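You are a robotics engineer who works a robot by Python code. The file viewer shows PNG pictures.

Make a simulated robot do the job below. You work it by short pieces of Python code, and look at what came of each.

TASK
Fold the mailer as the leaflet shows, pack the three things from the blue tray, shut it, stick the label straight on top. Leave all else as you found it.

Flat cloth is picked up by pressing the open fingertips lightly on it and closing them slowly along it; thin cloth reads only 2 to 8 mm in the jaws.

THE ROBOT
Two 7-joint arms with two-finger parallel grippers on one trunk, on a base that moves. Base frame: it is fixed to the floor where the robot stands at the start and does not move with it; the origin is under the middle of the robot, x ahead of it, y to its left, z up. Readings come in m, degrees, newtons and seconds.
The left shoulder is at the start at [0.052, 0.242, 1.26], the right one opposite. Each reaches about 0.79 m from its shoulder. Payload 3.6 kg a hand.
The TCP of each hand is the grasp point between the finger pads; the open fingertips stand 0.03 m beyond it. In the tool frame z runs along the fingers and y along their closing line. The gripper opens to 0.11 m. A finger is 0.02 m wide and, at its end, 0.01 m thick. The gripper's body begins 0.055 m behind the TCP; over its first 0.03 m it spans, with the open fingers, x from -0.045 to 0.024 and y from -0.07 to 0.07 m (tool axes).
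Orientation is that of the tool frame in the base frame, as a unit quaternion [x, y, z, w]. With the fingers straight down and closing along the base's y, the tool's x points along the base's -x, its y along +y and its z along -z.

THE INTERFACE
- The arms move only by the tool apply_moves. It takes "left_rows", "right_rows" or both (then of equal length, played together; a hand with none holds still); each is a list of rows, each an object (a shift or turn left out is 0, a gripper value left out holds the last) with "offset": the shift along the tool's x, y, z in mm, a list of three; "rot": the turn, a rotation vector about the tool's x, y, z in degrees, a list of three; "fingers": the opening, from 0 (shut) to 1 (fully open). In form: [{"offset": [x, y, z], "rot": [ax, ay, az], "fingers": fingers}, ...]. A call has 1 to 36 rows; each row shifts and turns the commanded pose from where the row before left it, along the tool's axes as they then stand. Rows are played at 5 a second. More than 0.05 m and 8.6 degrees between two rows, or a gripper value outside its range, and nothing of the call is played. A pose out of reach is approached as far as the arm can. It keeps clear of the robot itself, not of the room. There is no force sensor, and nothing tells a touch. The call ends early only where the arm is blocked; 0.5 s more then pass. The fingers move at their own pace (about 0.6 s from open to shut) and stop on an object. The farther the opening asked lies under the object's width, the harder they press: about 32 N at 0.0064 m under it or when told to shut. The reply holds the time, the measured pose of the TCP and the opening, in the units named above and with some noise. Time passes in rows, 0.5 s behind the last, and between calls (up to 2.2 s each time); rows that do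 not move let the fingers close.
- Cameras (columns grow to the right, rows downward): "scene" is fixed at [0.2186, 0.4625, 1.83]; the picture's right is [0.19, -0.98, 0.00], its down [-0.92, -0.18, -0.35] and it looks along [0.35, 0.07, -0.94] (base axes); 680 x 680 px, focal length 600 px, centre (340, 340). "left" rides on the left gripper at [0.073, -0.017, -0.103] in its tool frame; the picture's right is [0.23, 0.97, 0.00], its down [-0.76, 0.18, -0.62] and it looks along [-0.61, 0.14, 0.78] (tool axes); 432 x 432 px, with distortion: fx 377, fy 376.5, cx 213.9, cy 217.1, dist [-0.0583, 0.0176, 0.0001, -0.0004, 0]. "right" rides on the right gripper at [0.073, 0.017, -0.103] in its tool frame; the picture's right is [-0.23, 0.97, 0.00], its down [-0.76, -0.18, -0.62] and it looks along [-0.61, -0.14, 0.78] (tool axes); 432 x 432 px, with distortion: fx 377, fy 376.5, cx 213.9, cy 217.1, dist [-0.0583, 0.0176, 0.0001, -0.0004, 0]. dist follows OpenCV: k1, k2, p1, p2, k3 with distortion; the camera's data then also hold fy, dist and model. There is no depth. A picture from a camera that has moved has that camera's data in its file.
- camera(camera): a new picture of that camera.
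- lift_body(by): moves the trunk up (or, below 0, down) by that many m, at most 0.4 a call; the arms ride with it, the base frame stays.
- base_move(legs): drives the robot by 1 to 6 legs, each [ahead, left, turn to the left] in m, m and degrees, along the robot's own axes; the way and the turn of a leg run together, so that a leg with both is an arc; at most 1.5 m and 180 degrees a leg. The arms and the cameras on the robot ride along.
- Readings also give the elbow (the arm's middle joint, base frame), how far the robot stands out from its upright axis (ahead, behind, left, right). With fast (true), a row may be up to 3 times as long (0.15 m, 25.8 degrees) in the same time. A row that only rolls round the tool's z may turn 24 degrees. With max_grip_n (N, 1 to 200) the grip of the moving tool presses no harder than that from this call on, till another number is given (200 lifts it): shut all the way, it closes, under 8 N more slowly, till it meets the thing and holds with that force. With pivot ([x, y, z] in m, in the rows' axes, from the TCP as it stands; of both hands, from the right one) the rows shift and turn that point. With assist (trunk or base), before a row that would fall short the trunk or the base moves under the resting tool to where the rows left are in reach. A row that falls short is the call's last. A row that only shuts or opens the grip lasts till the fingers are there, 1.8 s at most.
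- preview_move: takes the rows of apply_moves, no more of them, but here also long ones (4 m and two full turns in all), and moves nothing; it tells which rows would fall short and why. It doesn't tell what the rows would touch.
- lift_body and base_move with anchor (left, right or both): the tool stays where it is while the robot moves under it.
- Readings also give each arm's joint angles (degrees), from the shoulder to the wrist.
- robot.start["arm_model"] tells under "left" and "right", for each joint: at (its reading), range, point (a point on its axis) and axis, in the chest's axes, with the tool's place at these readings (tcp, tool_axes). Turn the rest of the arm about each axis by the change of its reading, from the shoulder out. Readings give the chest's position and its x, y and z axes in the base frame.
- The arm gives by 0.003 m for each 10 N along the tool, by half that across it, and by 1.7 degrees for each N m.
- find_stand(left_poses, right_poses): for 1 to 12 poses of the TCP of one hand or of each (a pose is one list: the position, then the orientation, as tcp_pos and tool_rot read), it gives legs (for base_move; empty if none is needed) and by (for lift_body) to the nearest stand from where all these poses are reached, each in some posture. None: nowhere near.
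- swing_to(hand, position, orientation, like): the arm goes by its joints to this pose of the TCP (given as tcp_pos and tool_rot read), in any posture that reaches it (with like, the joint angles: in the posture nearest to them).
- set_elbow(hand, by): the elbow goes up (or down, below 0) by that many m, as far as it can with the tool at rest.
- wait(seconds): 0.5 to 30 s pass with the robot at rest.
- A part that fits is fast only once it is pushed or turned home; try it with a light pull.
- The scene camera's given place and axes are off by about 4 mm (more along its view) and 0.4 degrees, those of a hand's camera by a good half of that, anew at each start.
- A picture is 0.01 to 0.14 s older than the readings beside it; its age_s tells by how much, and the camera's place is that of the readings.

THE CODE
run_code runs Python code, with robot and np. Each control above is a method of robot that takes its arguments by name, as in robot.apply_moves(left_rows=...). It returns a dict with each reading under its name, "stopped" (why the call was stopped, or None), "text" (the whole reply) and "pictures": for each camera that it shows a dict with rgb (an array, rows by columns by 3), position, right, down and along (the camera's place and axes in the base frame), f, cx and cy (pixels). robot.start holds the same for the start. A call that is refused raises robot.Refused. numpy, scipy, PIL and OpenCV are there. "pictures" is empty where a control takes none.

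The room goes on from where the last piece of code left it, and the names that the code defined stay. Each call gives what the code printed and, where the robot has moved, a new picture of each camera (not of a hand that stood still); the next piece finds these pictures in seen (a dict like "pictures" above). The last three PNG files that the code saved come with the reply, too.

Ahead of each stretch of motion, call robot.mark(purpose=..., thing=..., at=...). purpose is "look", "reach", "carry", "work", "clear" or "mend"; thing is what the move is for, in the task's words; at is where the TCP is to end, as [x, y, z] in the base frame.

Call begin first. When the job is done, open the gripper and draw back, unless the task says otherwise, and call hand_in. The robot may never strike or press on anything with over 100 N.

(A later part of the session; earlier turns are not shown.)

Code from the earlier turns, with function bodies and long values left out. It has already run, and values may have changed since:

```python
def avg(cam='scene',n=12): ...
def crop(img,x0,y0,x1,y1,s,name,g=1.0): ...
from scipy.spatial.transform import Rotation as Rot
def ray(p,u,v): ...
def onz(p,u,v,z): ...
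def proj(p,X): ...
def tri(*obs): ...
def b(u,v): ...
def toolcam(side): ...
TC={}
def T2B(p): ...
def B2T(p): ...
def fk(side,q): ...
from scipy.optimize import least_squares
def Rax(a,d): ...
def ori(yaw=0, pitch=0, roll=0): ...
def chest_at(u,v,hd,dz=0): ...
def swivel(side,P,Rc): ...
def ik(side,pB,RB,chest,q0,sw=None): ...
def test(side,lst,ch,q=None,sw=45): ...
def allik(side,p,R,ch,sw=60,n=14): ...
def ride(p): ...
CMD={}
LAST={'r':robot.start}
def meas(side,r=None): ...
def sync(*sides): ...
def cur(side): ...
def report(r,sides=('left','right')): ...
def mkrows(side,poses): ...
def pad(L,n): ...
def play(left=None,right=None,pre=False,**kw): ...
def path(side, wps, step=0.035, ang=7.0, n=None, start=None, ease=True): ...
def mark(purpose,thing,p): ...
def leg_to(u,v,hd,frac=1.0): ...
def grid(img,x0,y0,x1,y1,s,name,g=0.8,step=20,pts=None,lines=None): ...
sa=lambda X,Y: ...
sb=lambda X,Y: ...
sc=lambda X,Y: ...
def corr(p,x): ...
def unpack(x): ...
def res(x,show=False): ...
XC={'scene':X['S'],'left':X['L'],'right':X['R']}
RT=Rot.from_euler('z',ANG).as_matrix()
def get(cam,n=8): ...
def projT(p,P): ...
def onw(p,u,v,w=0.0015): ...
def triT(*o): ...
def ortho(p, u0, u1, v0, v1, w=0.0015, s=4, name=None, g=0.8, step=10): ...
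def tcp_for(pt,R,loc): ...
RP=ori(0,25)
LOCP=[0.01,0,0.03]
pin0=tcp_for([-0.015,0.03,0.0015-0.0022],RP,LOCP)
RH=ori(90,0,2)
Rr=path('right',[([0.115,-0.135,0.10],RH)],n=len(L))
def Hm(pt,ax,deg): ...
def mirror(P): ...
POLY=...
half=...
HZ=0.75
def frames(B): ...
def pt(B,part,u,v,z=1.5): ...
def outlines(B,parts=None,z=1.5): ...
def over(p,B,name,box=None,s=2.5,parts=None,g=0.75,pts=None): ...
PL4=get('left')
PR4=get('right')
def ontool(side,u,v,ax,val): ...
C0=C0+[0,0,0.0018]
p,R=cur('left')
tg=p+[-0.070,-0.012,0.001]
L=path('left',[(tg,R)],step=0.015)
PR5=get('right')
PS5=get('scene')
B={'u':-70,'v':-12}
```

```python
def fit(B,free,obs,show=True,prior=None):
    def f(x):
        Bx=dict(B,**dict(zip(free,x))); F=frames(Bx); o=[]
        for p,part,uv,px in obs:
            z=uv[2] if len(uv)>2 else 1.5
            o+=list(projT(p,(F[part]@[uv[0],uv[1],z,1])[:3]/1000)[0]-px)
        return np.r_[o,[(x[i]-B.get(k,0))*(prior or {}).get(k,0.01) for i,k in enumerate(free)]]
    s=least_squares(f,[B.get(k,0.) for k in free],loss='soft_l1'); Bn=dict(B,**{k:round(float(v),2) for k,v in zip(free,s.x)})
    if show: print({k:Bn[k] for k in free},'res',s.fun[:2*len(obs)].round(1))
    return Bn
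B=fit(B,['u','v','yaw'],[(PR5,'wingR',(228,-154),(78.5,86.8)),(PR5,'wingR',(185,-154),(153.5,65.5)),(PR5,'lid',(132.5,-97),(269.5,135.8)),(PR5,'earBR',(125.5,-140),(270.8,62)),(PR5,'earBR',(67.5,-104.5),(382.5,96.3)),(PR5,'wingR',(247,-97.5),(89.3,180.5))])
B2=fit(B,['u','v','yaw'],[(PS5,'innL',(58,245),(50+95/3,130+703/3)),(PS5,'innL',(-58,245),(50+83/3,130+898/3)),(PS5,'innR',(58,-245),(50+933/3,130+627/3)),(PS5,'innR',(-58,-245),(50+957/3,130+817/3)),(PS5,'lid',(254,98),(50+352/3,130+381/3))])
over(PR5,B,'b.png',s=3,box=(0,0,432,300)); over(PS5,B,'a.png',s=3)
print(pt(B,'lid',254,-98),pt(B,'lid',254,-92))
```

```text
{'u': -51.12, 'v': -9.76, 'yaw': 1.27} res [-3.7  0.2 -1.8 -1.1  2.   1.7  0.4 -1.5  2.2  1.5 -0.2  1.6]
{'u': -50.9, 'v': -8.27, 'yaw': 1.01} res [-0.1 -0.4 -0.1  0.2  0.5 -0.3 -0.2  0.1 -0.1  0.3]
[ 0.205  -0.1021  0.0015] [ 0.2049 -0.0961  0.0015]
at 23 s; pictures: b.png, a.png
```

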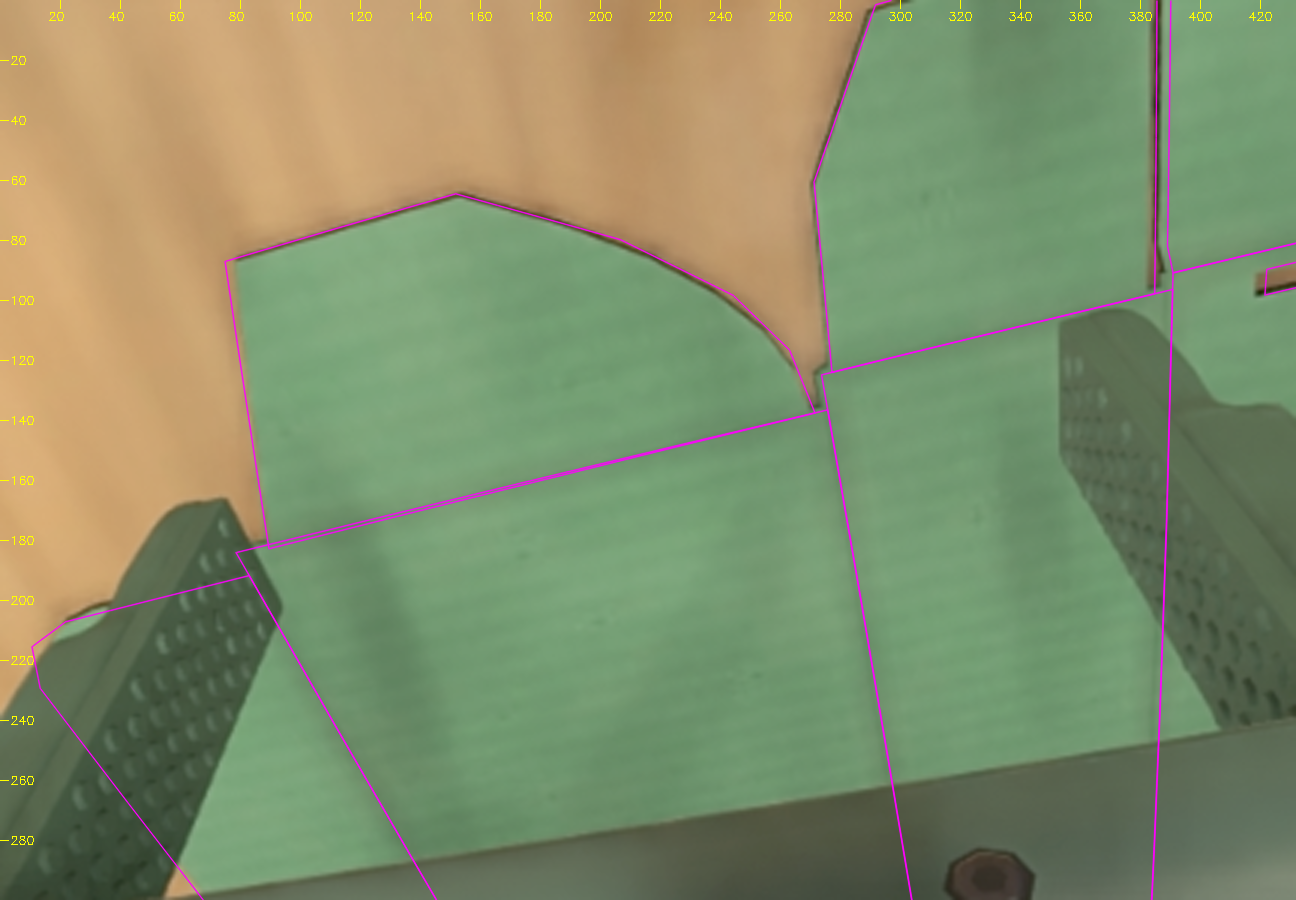

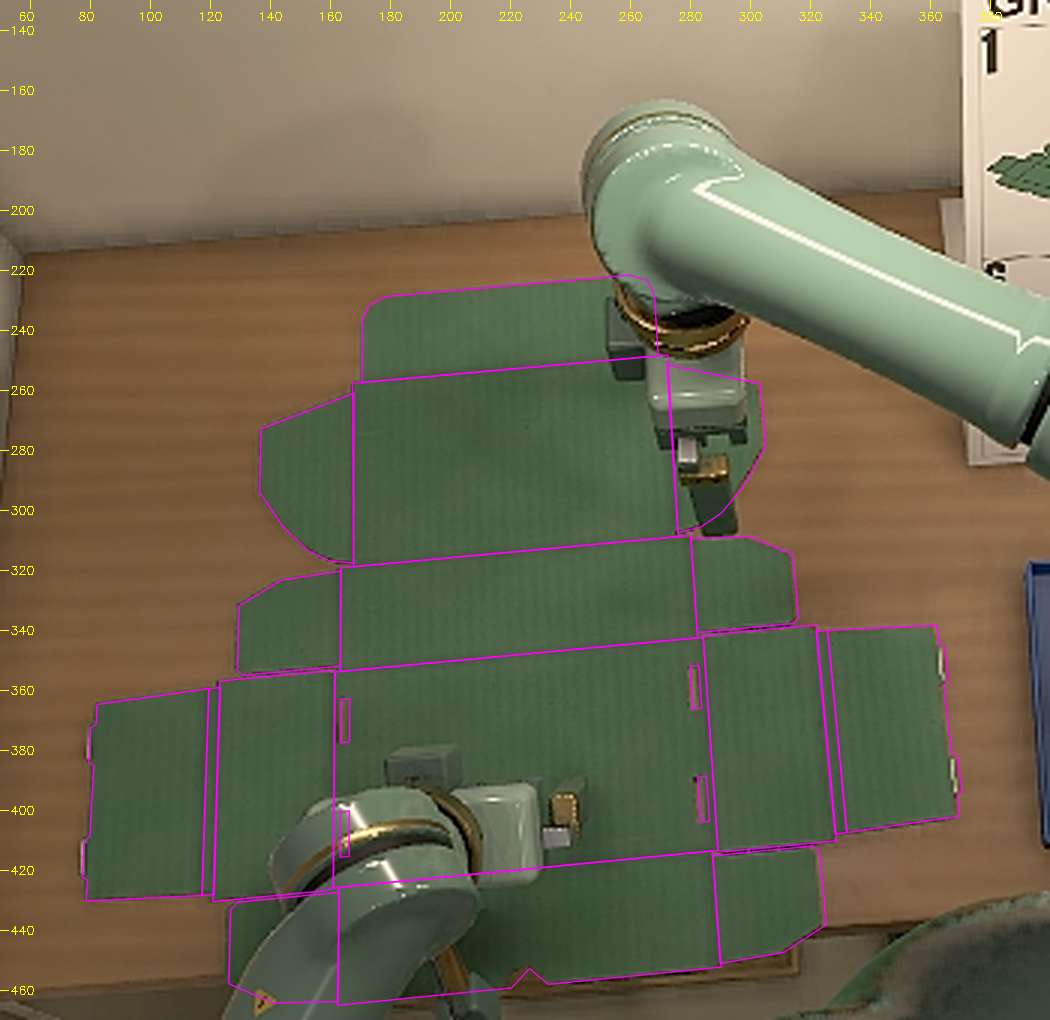

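```python
B.update(u=-51,v=-9,yaw=1.1)
RH=ori(90+B['yaw'],0,2); LOCA=[-0.01,-0.055,0.03]
hk=tcp_for(pt(B,'base',258,-94.5,0),RH,LOCA); print(hk)
play(right=path('right',[(hk+[0,0,0.02],RH),(hk,RH)]),pre=True)
print(LAST['r']['chest position'],LAST['r']['chest axes'],LAST['r']['trunk travel left (down, up)'])
```

```text
[ 0.155  -0.1096  0.0319]
right hand would fall short: row 3, 4 (row 3: the arm is stretched; short by 0.027 m and 0.0 degrees; the last pose is in reach with the trunk moved by -0.15 m; with assist the robot looks for a place from which the rows are in reach)
[0.2061, 0.3928, 1.2609] [[0.8097, 0.58, -0.0893], [-0.5824, 0.8129, 0.0001], [0.0727, 0.0519, 0.996]] [-0.374, 0.389]
at 23 s; pictures: scene
```

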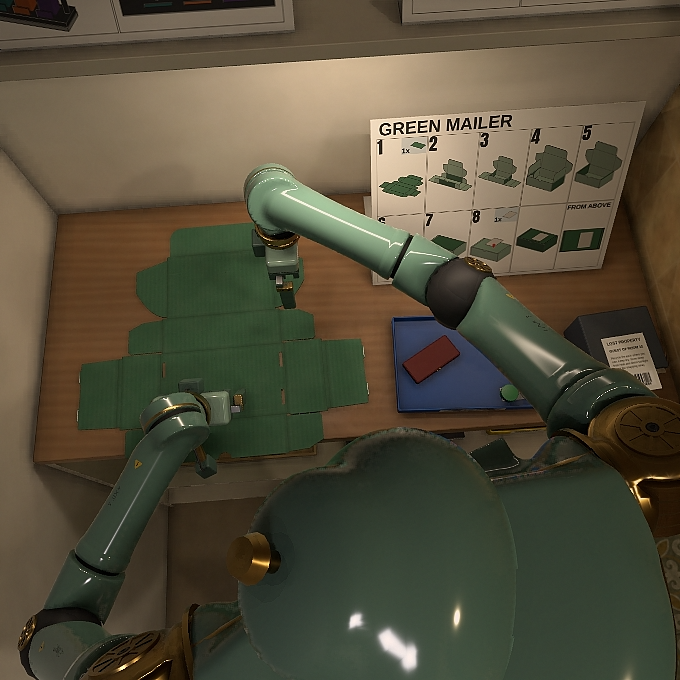

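```python
p,R=cur('left'); tg=p+[-0.026,-0.003,-0.001]
mark('work','mailer',tg)
r=play(left=path('left',[(tg,R)],step=0.012))
mark('reach','mailer lid',[0.135,-0.11,0.032])
r=robot.lift_body(by=-0.08,anchor='both'); report(r); print(r['chest position'],r['chest axes'],r['stands out'])
PR5=get('right'); PS5=get('scene'); PL5=get('left'); B.update(u=-71,v=-11)
over(PR5,B,'b.png',s=3,box=(0,0,432,300)); over(PS5,B,'a.png',s=3); over(PL5,B,'c.png',s=3,box=(0,0,432,300))
```

```text
t 23.6 stopped: None
  left tcp [-0.1127  0.0144  0.0332] err mm [ 2.  -0.6  4.3] deg [ 0.  -0.5  0. ] w 0.1099 elbow [-0.445  0.164  0.179] q [ 19  37 -46 120  50 -94  63]
  right tcp [ 0.1149 -0.1346  0.0987] err mm [-0.1  0.4  0.5] deg [-0.2 -0.  -0.2] w 0.1102 elbow [-0.039 -0.373  0.277] q [  64    2  -53   55   87 -120   12]
t 25.4 stopped: None
  left tcp [-0.1162  0.0146  0.0322] err mm [-1.6 -0.4  3.3] deg [-0.1 -0.3  0. ] w 0.1099 elbow [-0.416  0.184  0.111] q [  26   39  -42  135   66 -115   76]
  right tcp [ 0.1153 -0.134   0.1006] err mm [0.3 1.  2.4] deg [-0.3 -0.1 -0.2] w 0.1102 elbow [-0.003 -0.383  0.215] q [  71    6  -53   70  106 -140   33]
[0.2221, 0.4031, 1.1825] [[0.8037, 0.5759, -0.15], [-0.5825, 0.8128, -0.0001], [0.1219, 0.0874, 0.9887]] [0.626, 0.325, 0.499, 0.328]
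at 25 s; pictures: scene, left, b.png, a.png, c.png
```

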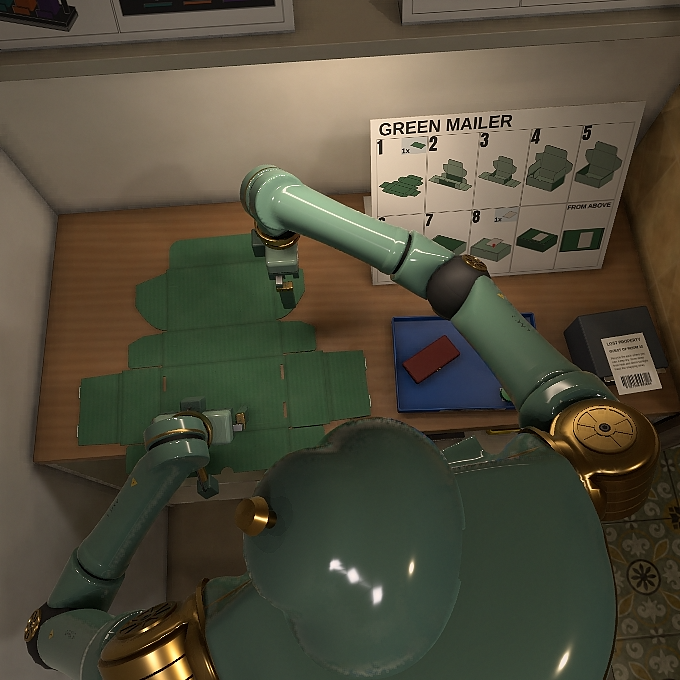

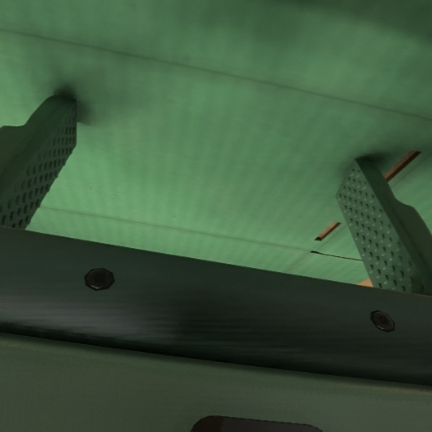

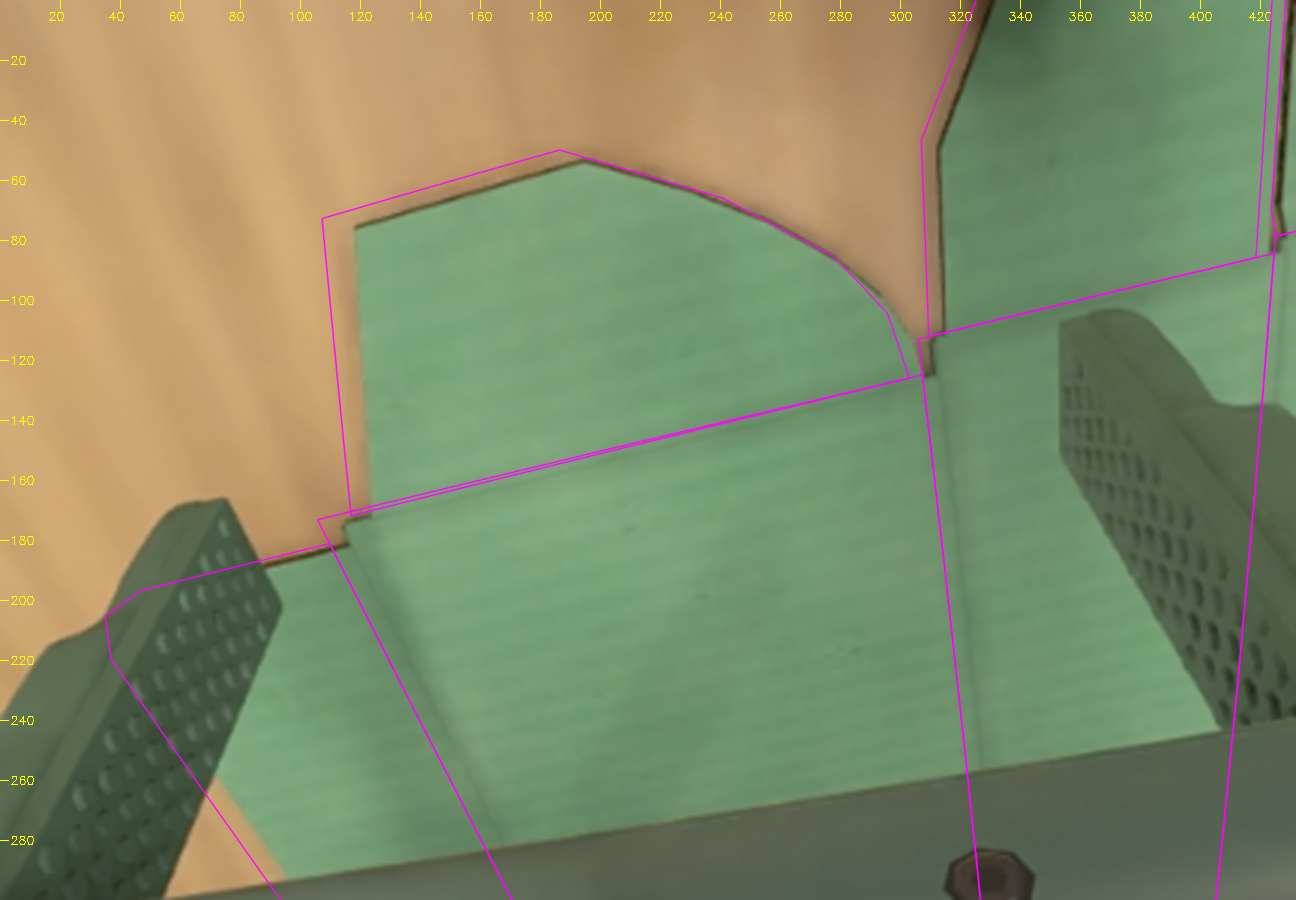

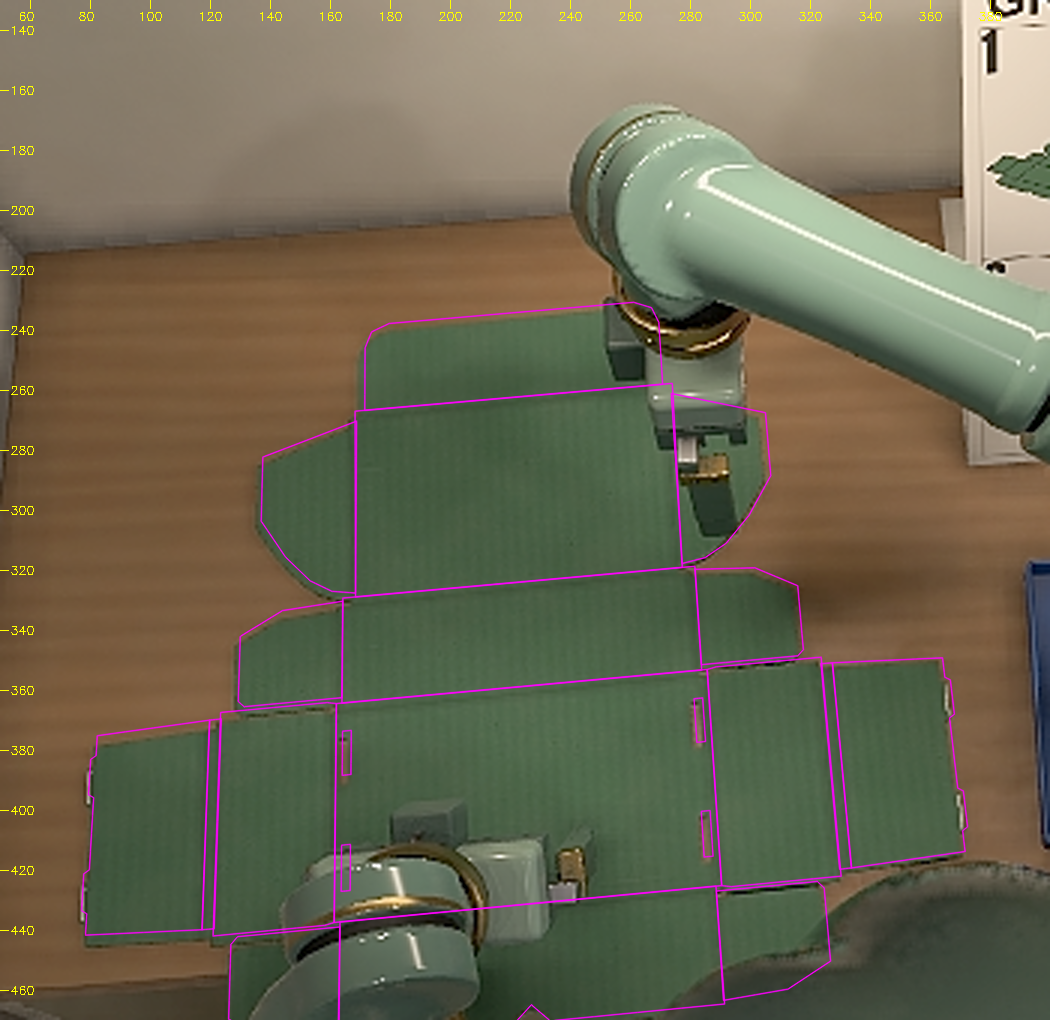

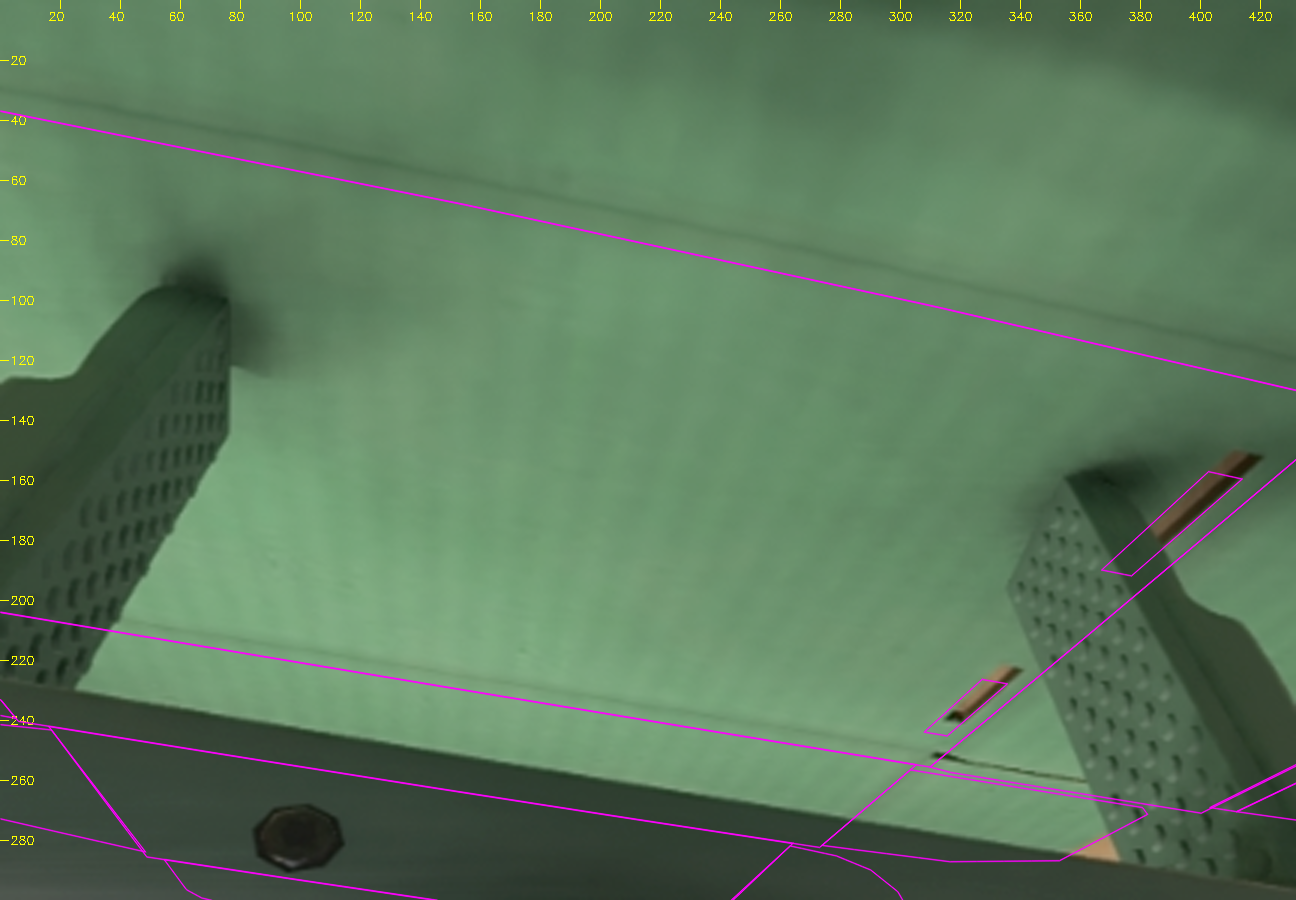

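```python
B=fit(B,['u','v','yaw','w'],[(PR5,'wingR',(228,-154),(118.3,76.3)),(PR5,'wingR',(185,-154),(194.5,54.2)),(PR5,'lid',(132.5,-97),(308,125.3)),(PR5,'earBR',(125.5,-140),(313.3,50)),(PR5,'earBR',(67.5,-104.5),(423.3,84.3)),(PR5,'wingR',(247,-97.5),(123.7,172)),(PR5,'lid',(254,-98),(114.3,174.3)),(PR5,'lid',(254,-92),(116.3,182))])
print(pt(B,'lid',254,-98),pt(B,'lid',254,-92))
CMD['right']=(meas('right')[0],CMD['right'][1])
RH=ori(90+B['yaw'],0,2)
hk=tcp_for(pt(B,'base',259,-94.5,0)*[1,1,0],RH,LOCA); print(hk)
mark('reach','mailer lid',hk)
Rr=path('right',[(hk+[0,0,0.02],RH),(hk+[0,0,0.006],RH)],step=0.025)
play(right=Rr,pre=True)
p,R=cur('left')
r=play(right=Rr,left=path('left',[(p+[0,0,-0.002],R)],n=len(Rr)))
PR6=get('right'); over(PR6,B,'b.png',s=6,box=(0,110,200,260))
```

```text
{'u': -75.49, 'v': -9.52, 'yaw': 1.56, 'w': -2.51} res [-1.9 -0.5 -0.2 -1.3  0.8  1.3 -0.5 -1.2 -0.6  2.   1.3  0.3  0.   0.1  1.9  0.1]
[ 0.1811 -0.1006 -0.001 ] [ 0.1809 -0.0946 -0.001 ]
[ 0.1324 -0.1084  0.0319]
every row is in reach
t 27.4 stopped: None
  left tcp [-0.1162  0.0146  0.0321] err mm [-1.6 -0.4  5.2] deg [ 0.  -0.3  0. ] w 0.1099 elbow [-0.416  0.184  0.111] q [  26   39  -42  135   65 -114   76]
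  right tcp [ 0.1321 -0.1079  0.0355] err mm [-0.2  0.5 -2.4] deg [-0.2 -0.2 -0.1] w 0.1102 elbow [-0.021 -0.347  0.21 ] q [  69   -2  -51   52   86 -122   11]
at 27 s; pictures: scene, right, b.png
```

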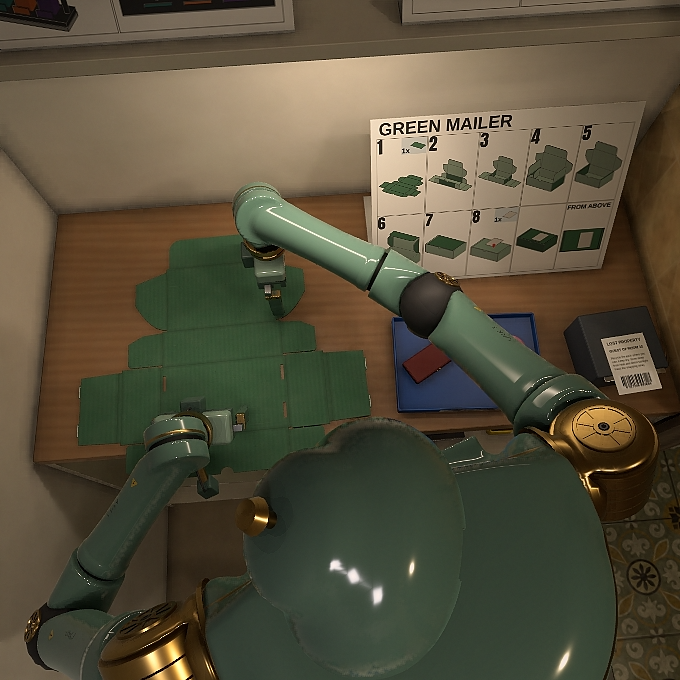

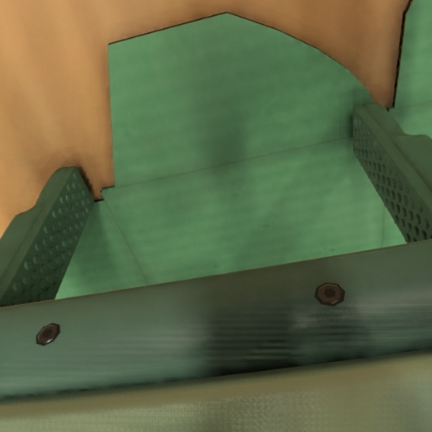

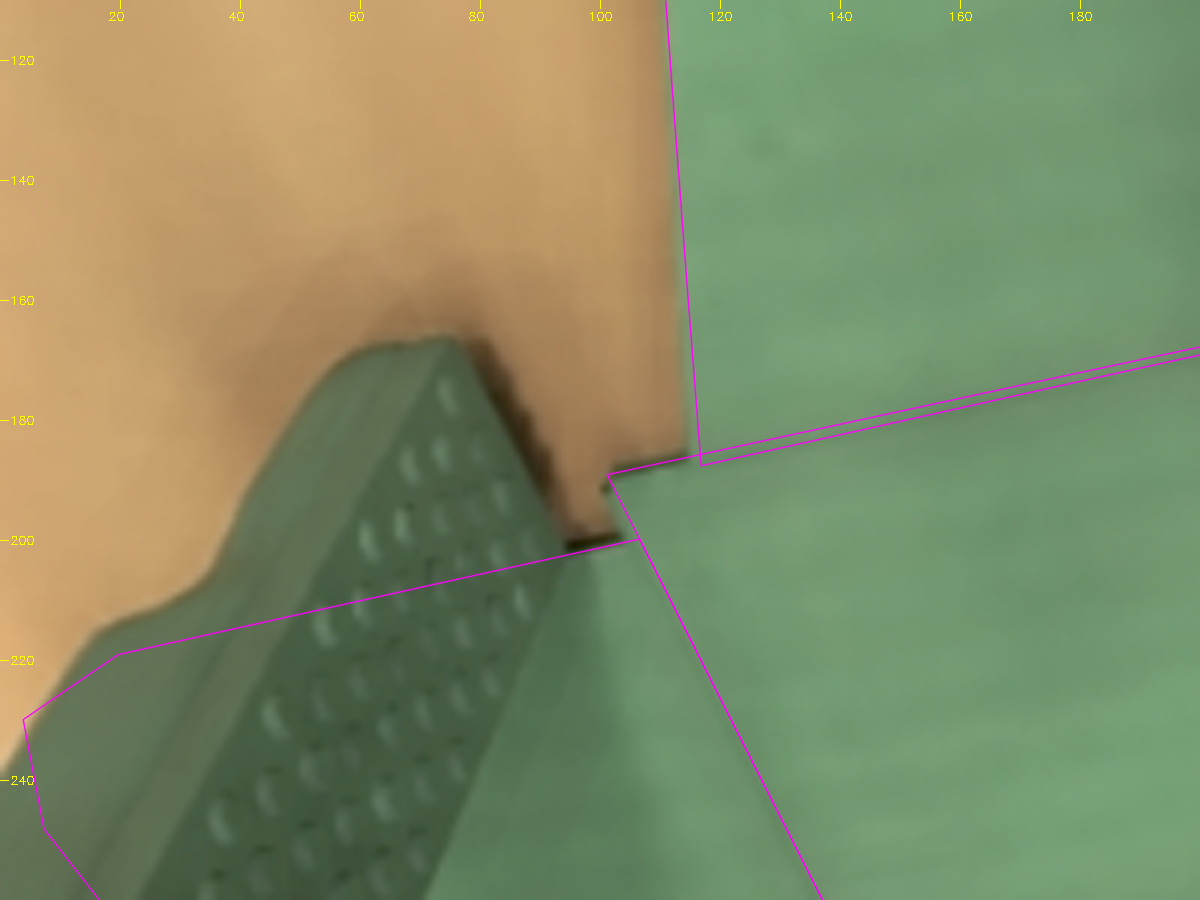

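```python
CMD['right']=(meas('right')[0],CMD['right'][1])
Bt=fit(B,['u','v','yaw','w'],[(PR6,'wingR',(228,-154),(108.5,44.5)),(PR6,'wingR',(185,-154),(227.5,13.3)),(PR6,'wingR',(247,-97.5),(114.7,187)),(PR6,'lid',(254,-98),(100.7,189.5)),(PR6,'lid',(254,-92),(104.3,200.8))])
p,R=cur('right')
r=play(right=[(p+[0,0,-0.004],R),(p+[0,0,-0.006],R)])
PR6=get('right'); over(PR6,B,'b.png',s=6,box=(0,110,200,260))
```

```text
{'u': -73.78, 'v': -6.3, 'yaw': 0.84, 'w': -2.38} res [-1.7  0.   0.6  0.4  0.5  0.2 -0.8 -0.1  0.9 -0.6]
t 28.1 stopped: None
  left tcp [-0.1162  0.0146  0.0321] err mm [-1.6 -0.4  5.2] deg [ 0.  -0.3  0. ] w 0.1099 elbow [-0.416  0.184  0.111] q [  26   39  -42  135   65 -114   76]
  right tcp [ 0.1317 -0.1094  0.0303] err mm [-0.4 -1.5  0.8] deg [-0.1 -0.3 -0.1] w 0.1101 elbow [-0.024 -0.347  0.207] q [  68   -2  -51   51   85 -121   10]
at 28 s; pictures: scene, right, b.png
```

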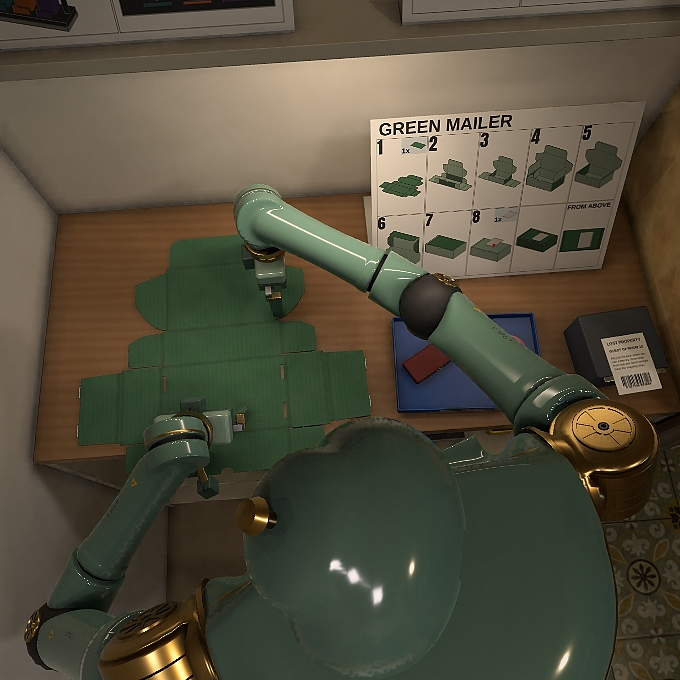

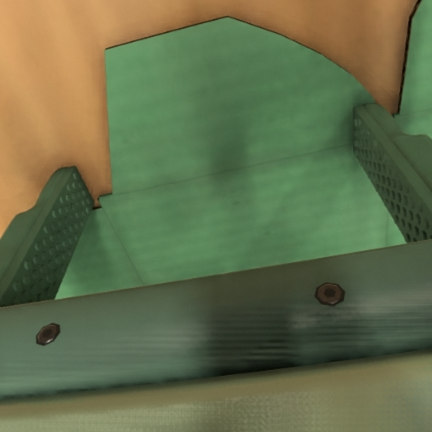

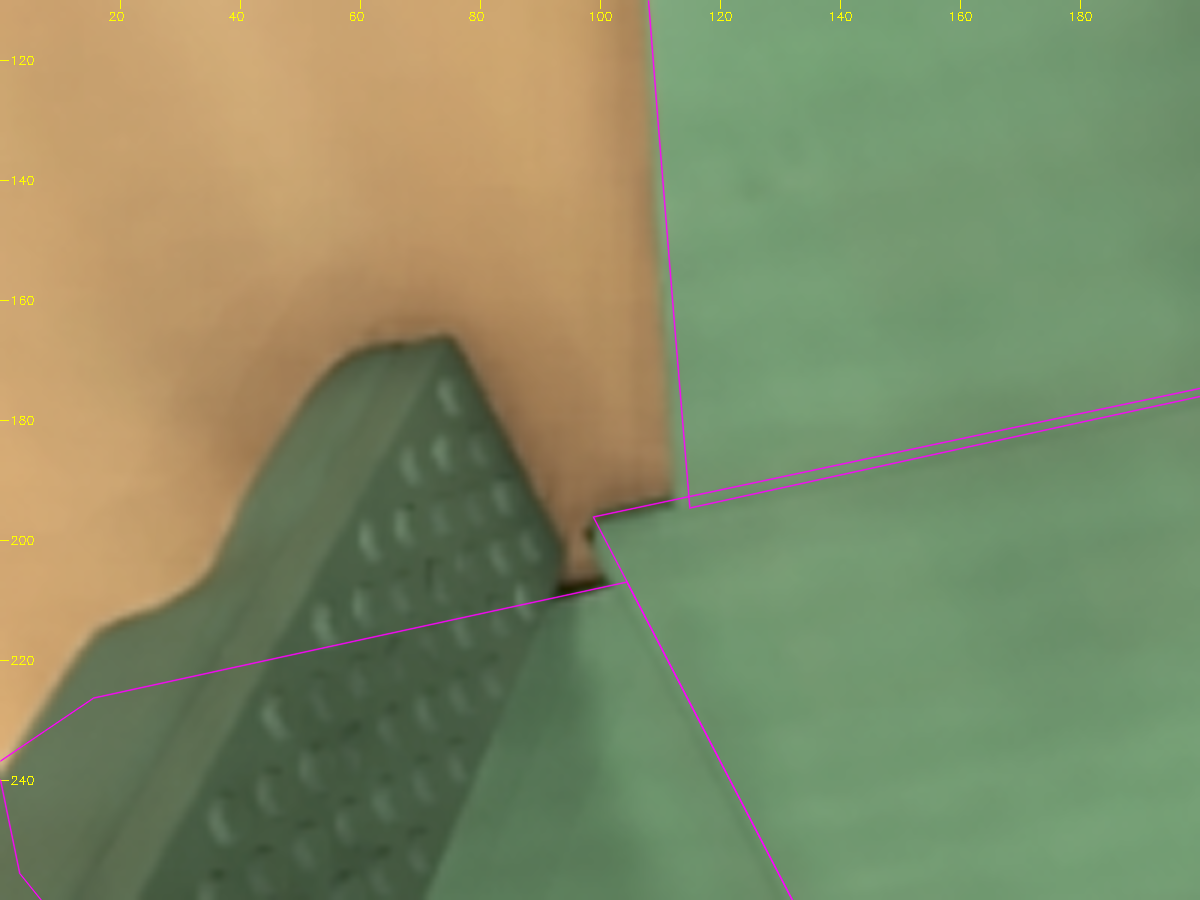

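```python
p0,RH=cur('right'); p0=p0.copy(); uh=Rax('z',1.2)@[1,0,0]; wh=np.array([0,0,1.])
HK={'p0':p0+[0,0,0.0008],'gap':0.0023}
def hookpt(th1,beta,inter,dw=0.0):
    a,b_=np.radians(th1),np.radians(th1+beta)
    du=0.0658*(np.cos(a)-1)+0.124*(np.cos(b_)-1); dz=0.0658*np.sin(a)+0.124*np.sin(b_)
    return HK['p0']+uh*(du-HK['gap']-inter)+wh*(dz+dw)
Rr=[(hookpt(0,0,0.0002,-0.0012),RH),(hookpt(0,0,0.0018,-0.0012),RH),(hookpt(0,0,0.002,-0.0006),RH)]+[(hookpt(0,b_,0.0022),RH) for b_ in (0.7,2,4.5,8,12)]
mark('work','mailer lid',Rr[-1][0])
r=play(right=Rr)
PR7=get('right'); over(PR7,dict(B,lid=12),'b.png',s=3,box=(0,0,432,300))
```

```text
t 30.2 stopped: None
  left tcp [-0.1163  0.0145  0.0321] err mm [-1.7 -0.5  5.2] deg [-0.  -0.2 -0.1] w 0.1099 elbow [-0.416  0.184  0.111] q [  26   39  -42  135   66 -114   76]
  right tcp [ 0.1254 -0.1099  0.0566] err mm [ 0.5 -1.9  0.5] deg [-0.1 -0.3 -0.2] w 0.1102 elbow [-0.018 -0.352  0.207] q [  69   -1  -50   57   90 -128   17]
at 30 s; pictures: scene, right, b.png
```

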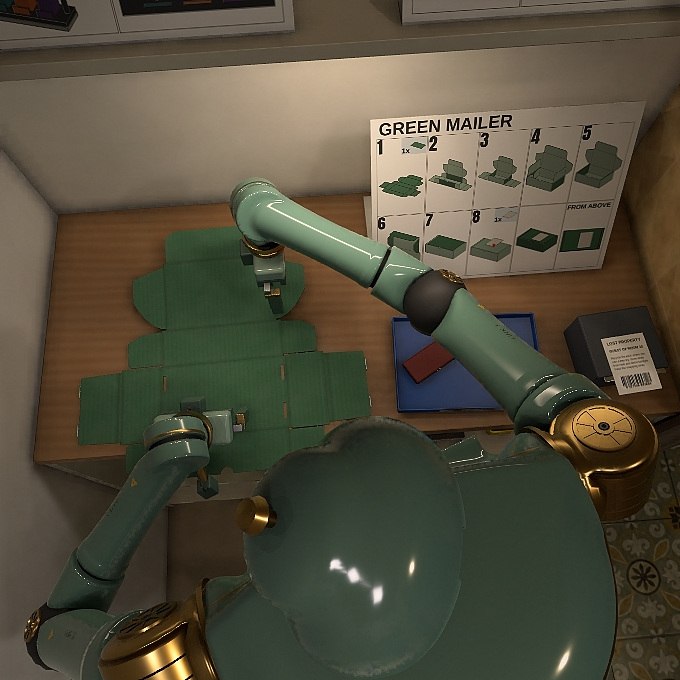

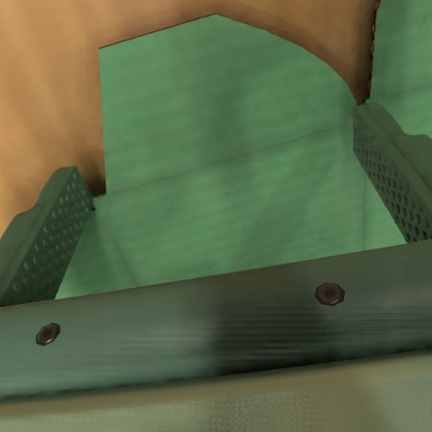

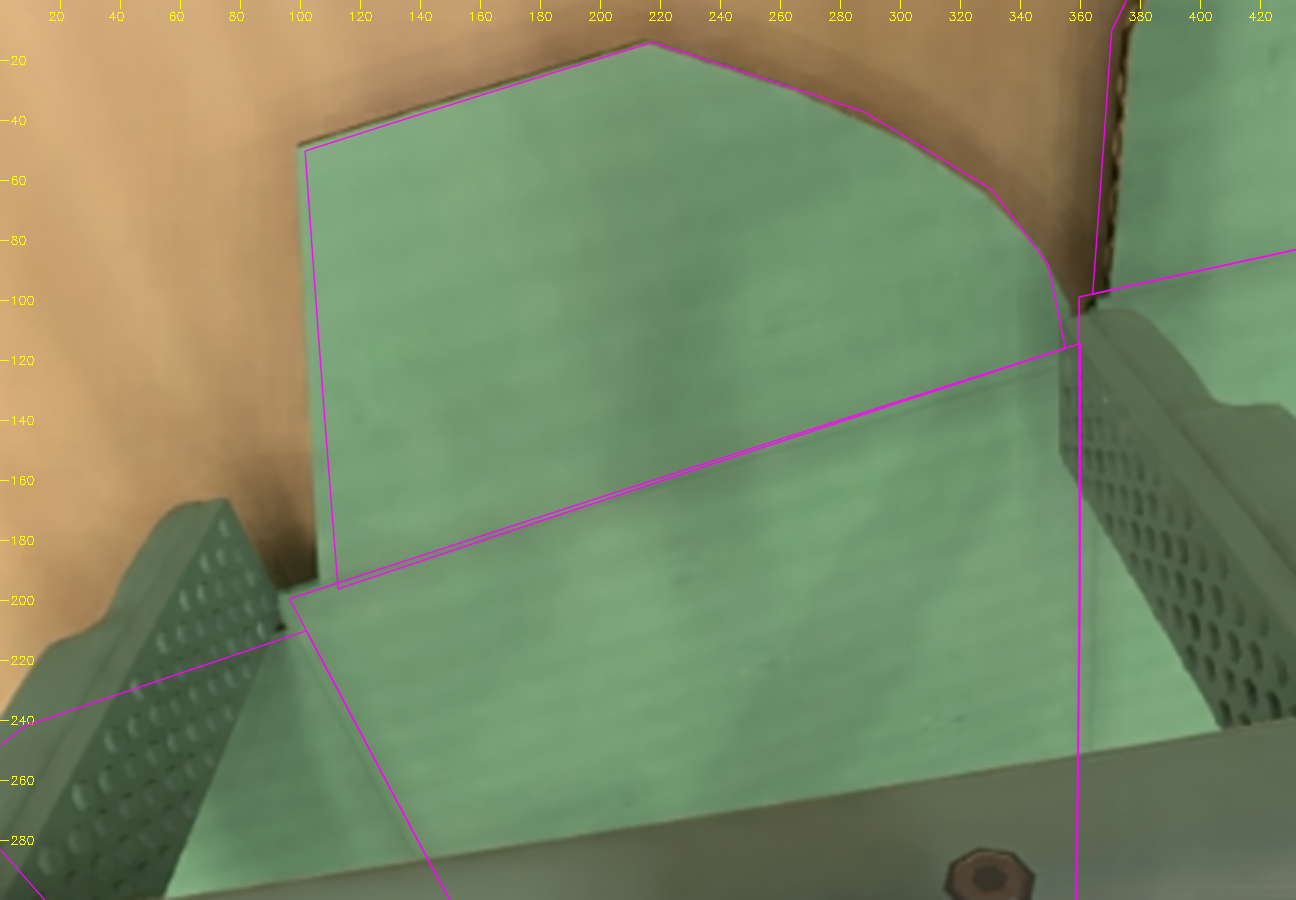

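```python
B0=dict(B,u=-74.3,v=-7.5,yaw=1.0,w=-2.4)
Bt=fit(dict(B0,lid=8,back=2),['back','lid','u','v'],[(PR7,'wingR',(228,-154),(99.3,49)),(PR7,'wingR',(185,-154),(216,14.3)),(PR7,'wingR',(247,-97.5),(106.3,193.7)),(PR7,'lid',(254,-98),(93,198.5)),(PR7,'earBR',(128,-104.5),(370,98.5)),(PR7,'earBR',(125.5,-140),(377,8))],prior={'u':0.5,'v':0.5})
PS7=get('scene'); PL7=get('left'); over(PS7,Bt,'a.png',s=3); over(PL7,dict(Bt,w=-0.3),'b.png',s=3,box=(0,0,432,300))
```

```text
{'back': 4.74, 'lid': 5.18, 'u': -74.46, 'v': -8.76} res [-0.8 -1.5  1.8 -1.9  2.2  0.6 -0.5 -0.3 -1.1  2.7 -0.1  2.9]
at 30 s; pictures: a.png, b.png
```

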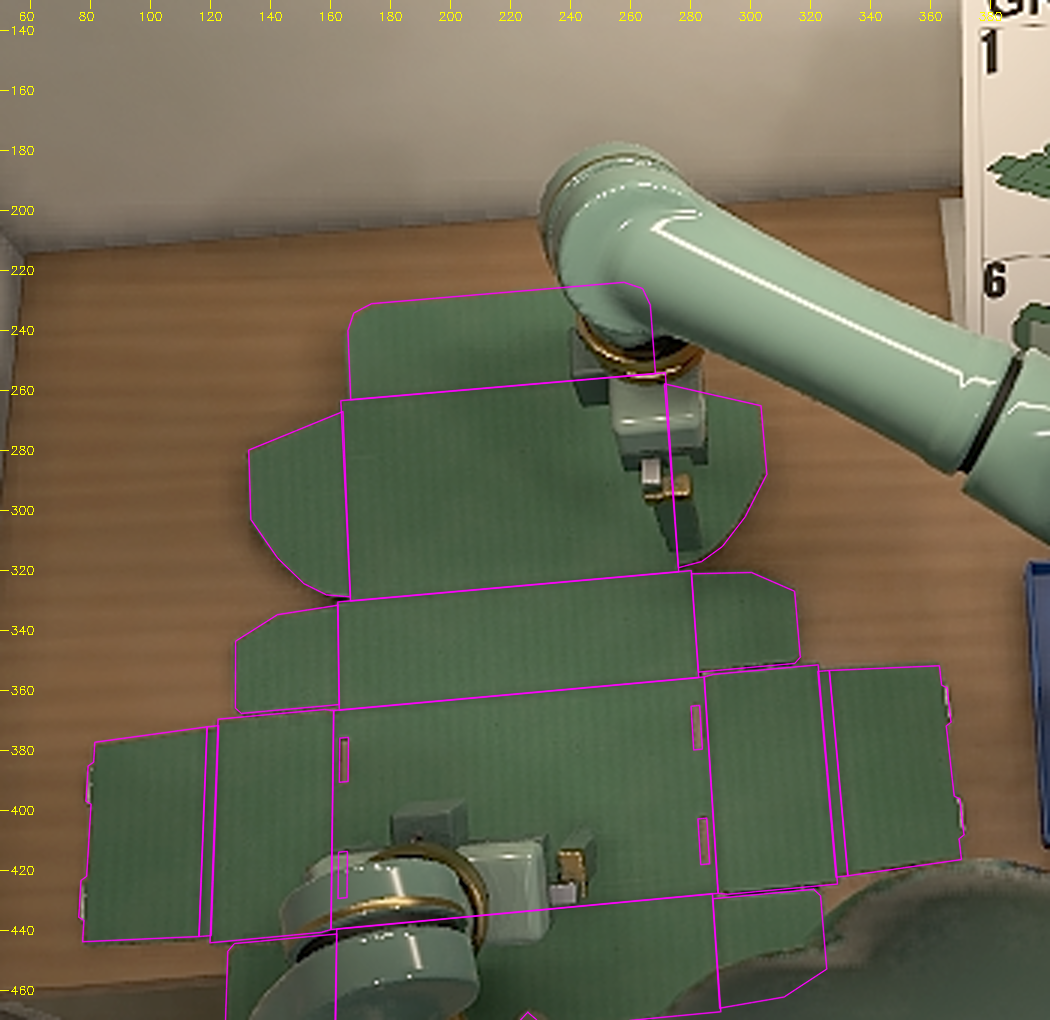

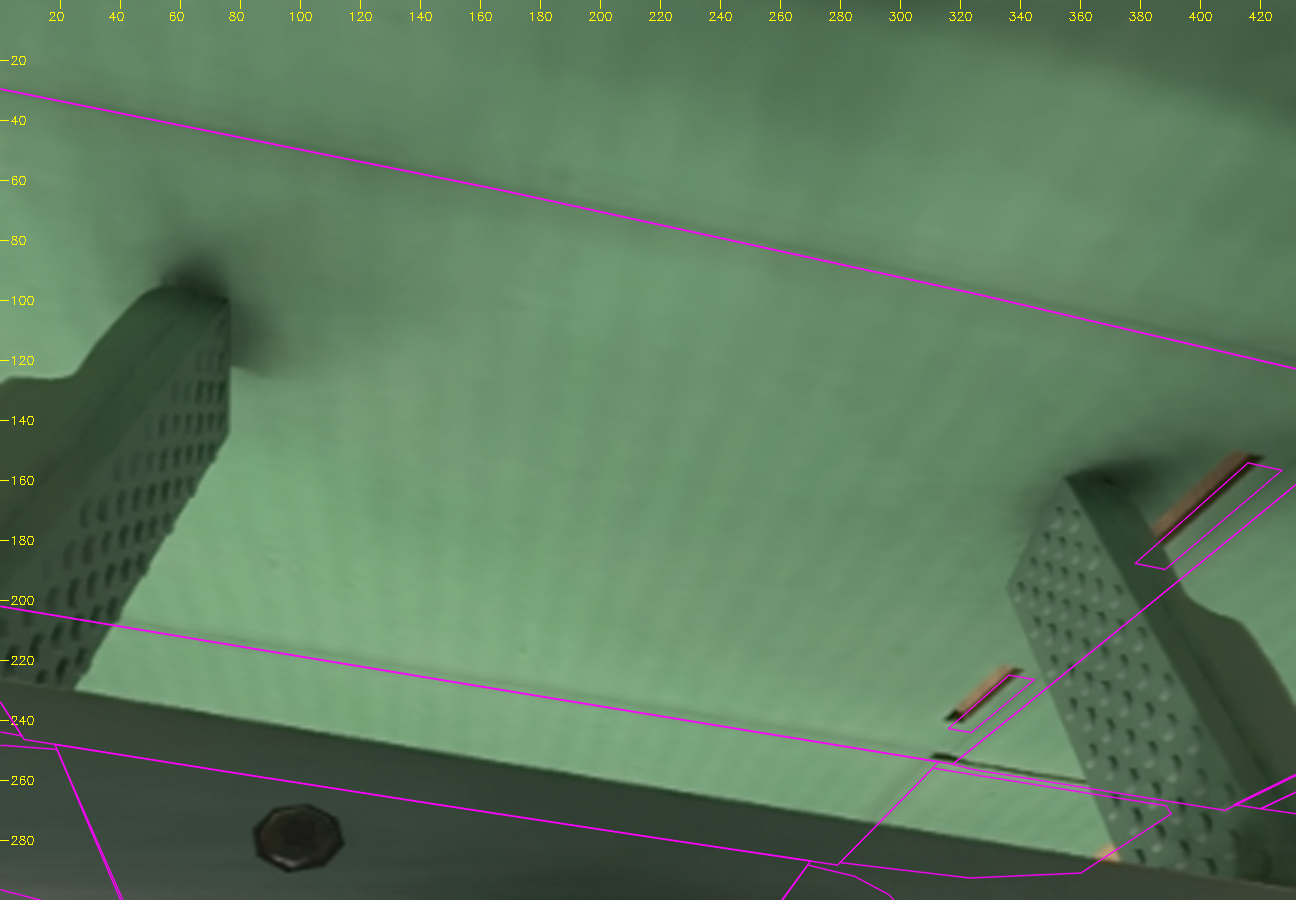

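```python
B=dict(Bt); 
pc_,RH=cur('right')
def chain(th1,beta):
    a,b_=np.radians(th1),np.radians(th1+beta); return uh*(0.0658*np.cos(a)+0.124*np.cos(b_))+wh*(0.0658*np.sin(a)+0.124*np.sin(b_))
O_=pc_-chain(4.7,5.2)
seq=[(6,9),(9,13),(14,17),(20,22),(26,27),(32,31),(39,33),(46,34),(53,34),(59,34),(62,34)]
Rr=[(O_+chain(a,b_)-wh*0.001*min(1,a/30),RH) for a,b_ in seq]
print(np.array([x[0] for x in Rr]))
play(right=Rr,pre=True)
```

```text
[[ 0.1224 -0.1081  0.0681]
 [ 0.1172 -0.1082  0.0858]
 [ 0.1073 -0.1084  0.1087]
 [ 0.0912 -0.1087  0.1342]
 [ 0.071  -0.1091  0.1564]
 [ 0.0493 -0.1096  0.1737]
 [ 0.0267 -0.1101  0.1877]
 [ 0.0045 -0.1105  0.1978]
 [-0.0167 -0.111   0.2047]
 [-0.0354 -0.1114  0.2086]
 [-0.0448 -0.1116  0.2098]]
every row is in reach
at 30 s; pictures: scene
```

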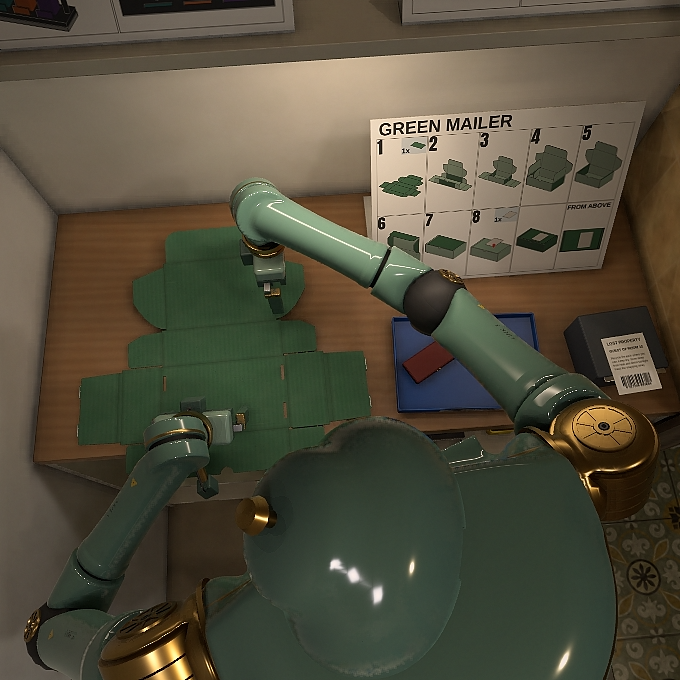

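```python
Rr=[(p+[0,0.001*min(1,(i+1)/3),0],R) for i,(p,R) in enumerate(Rr[:9])]
mark('work','mailer back wall',Rr[-1][0])
r=play(right=Rr)
PR8=get('right'); PS8=get('scene'); Bt=dict(B,back=53,lid=34)
over(PR8,Bt,'b.png',s=3,box=(0,0,432,300)); over(PS8,Bt,'a.png',s=3)
```

```text
t 32.5 stopped: None
  left tcp [-0.1164  0.0144  0.0321] err mm [-1.8 -0.6  5.2] deg [ 0.1 -0.3 -0.1] w 0.1099 elbow [-0.412  0.184  0.109] q [  26   39  -42  135   66 -115   76]
  right tcp [-0.0174 -0.1113  0.2042] err mm [-0.8 -1.4 -0.6] deg [ 0.2 -0.1  0.2] w 0.1102 elbow [ 0.029 -0.388  0.313] q [  92    9  -73   95  136 -134   63]
at 32 s; pictures: scene, right, b.png, a.png
```

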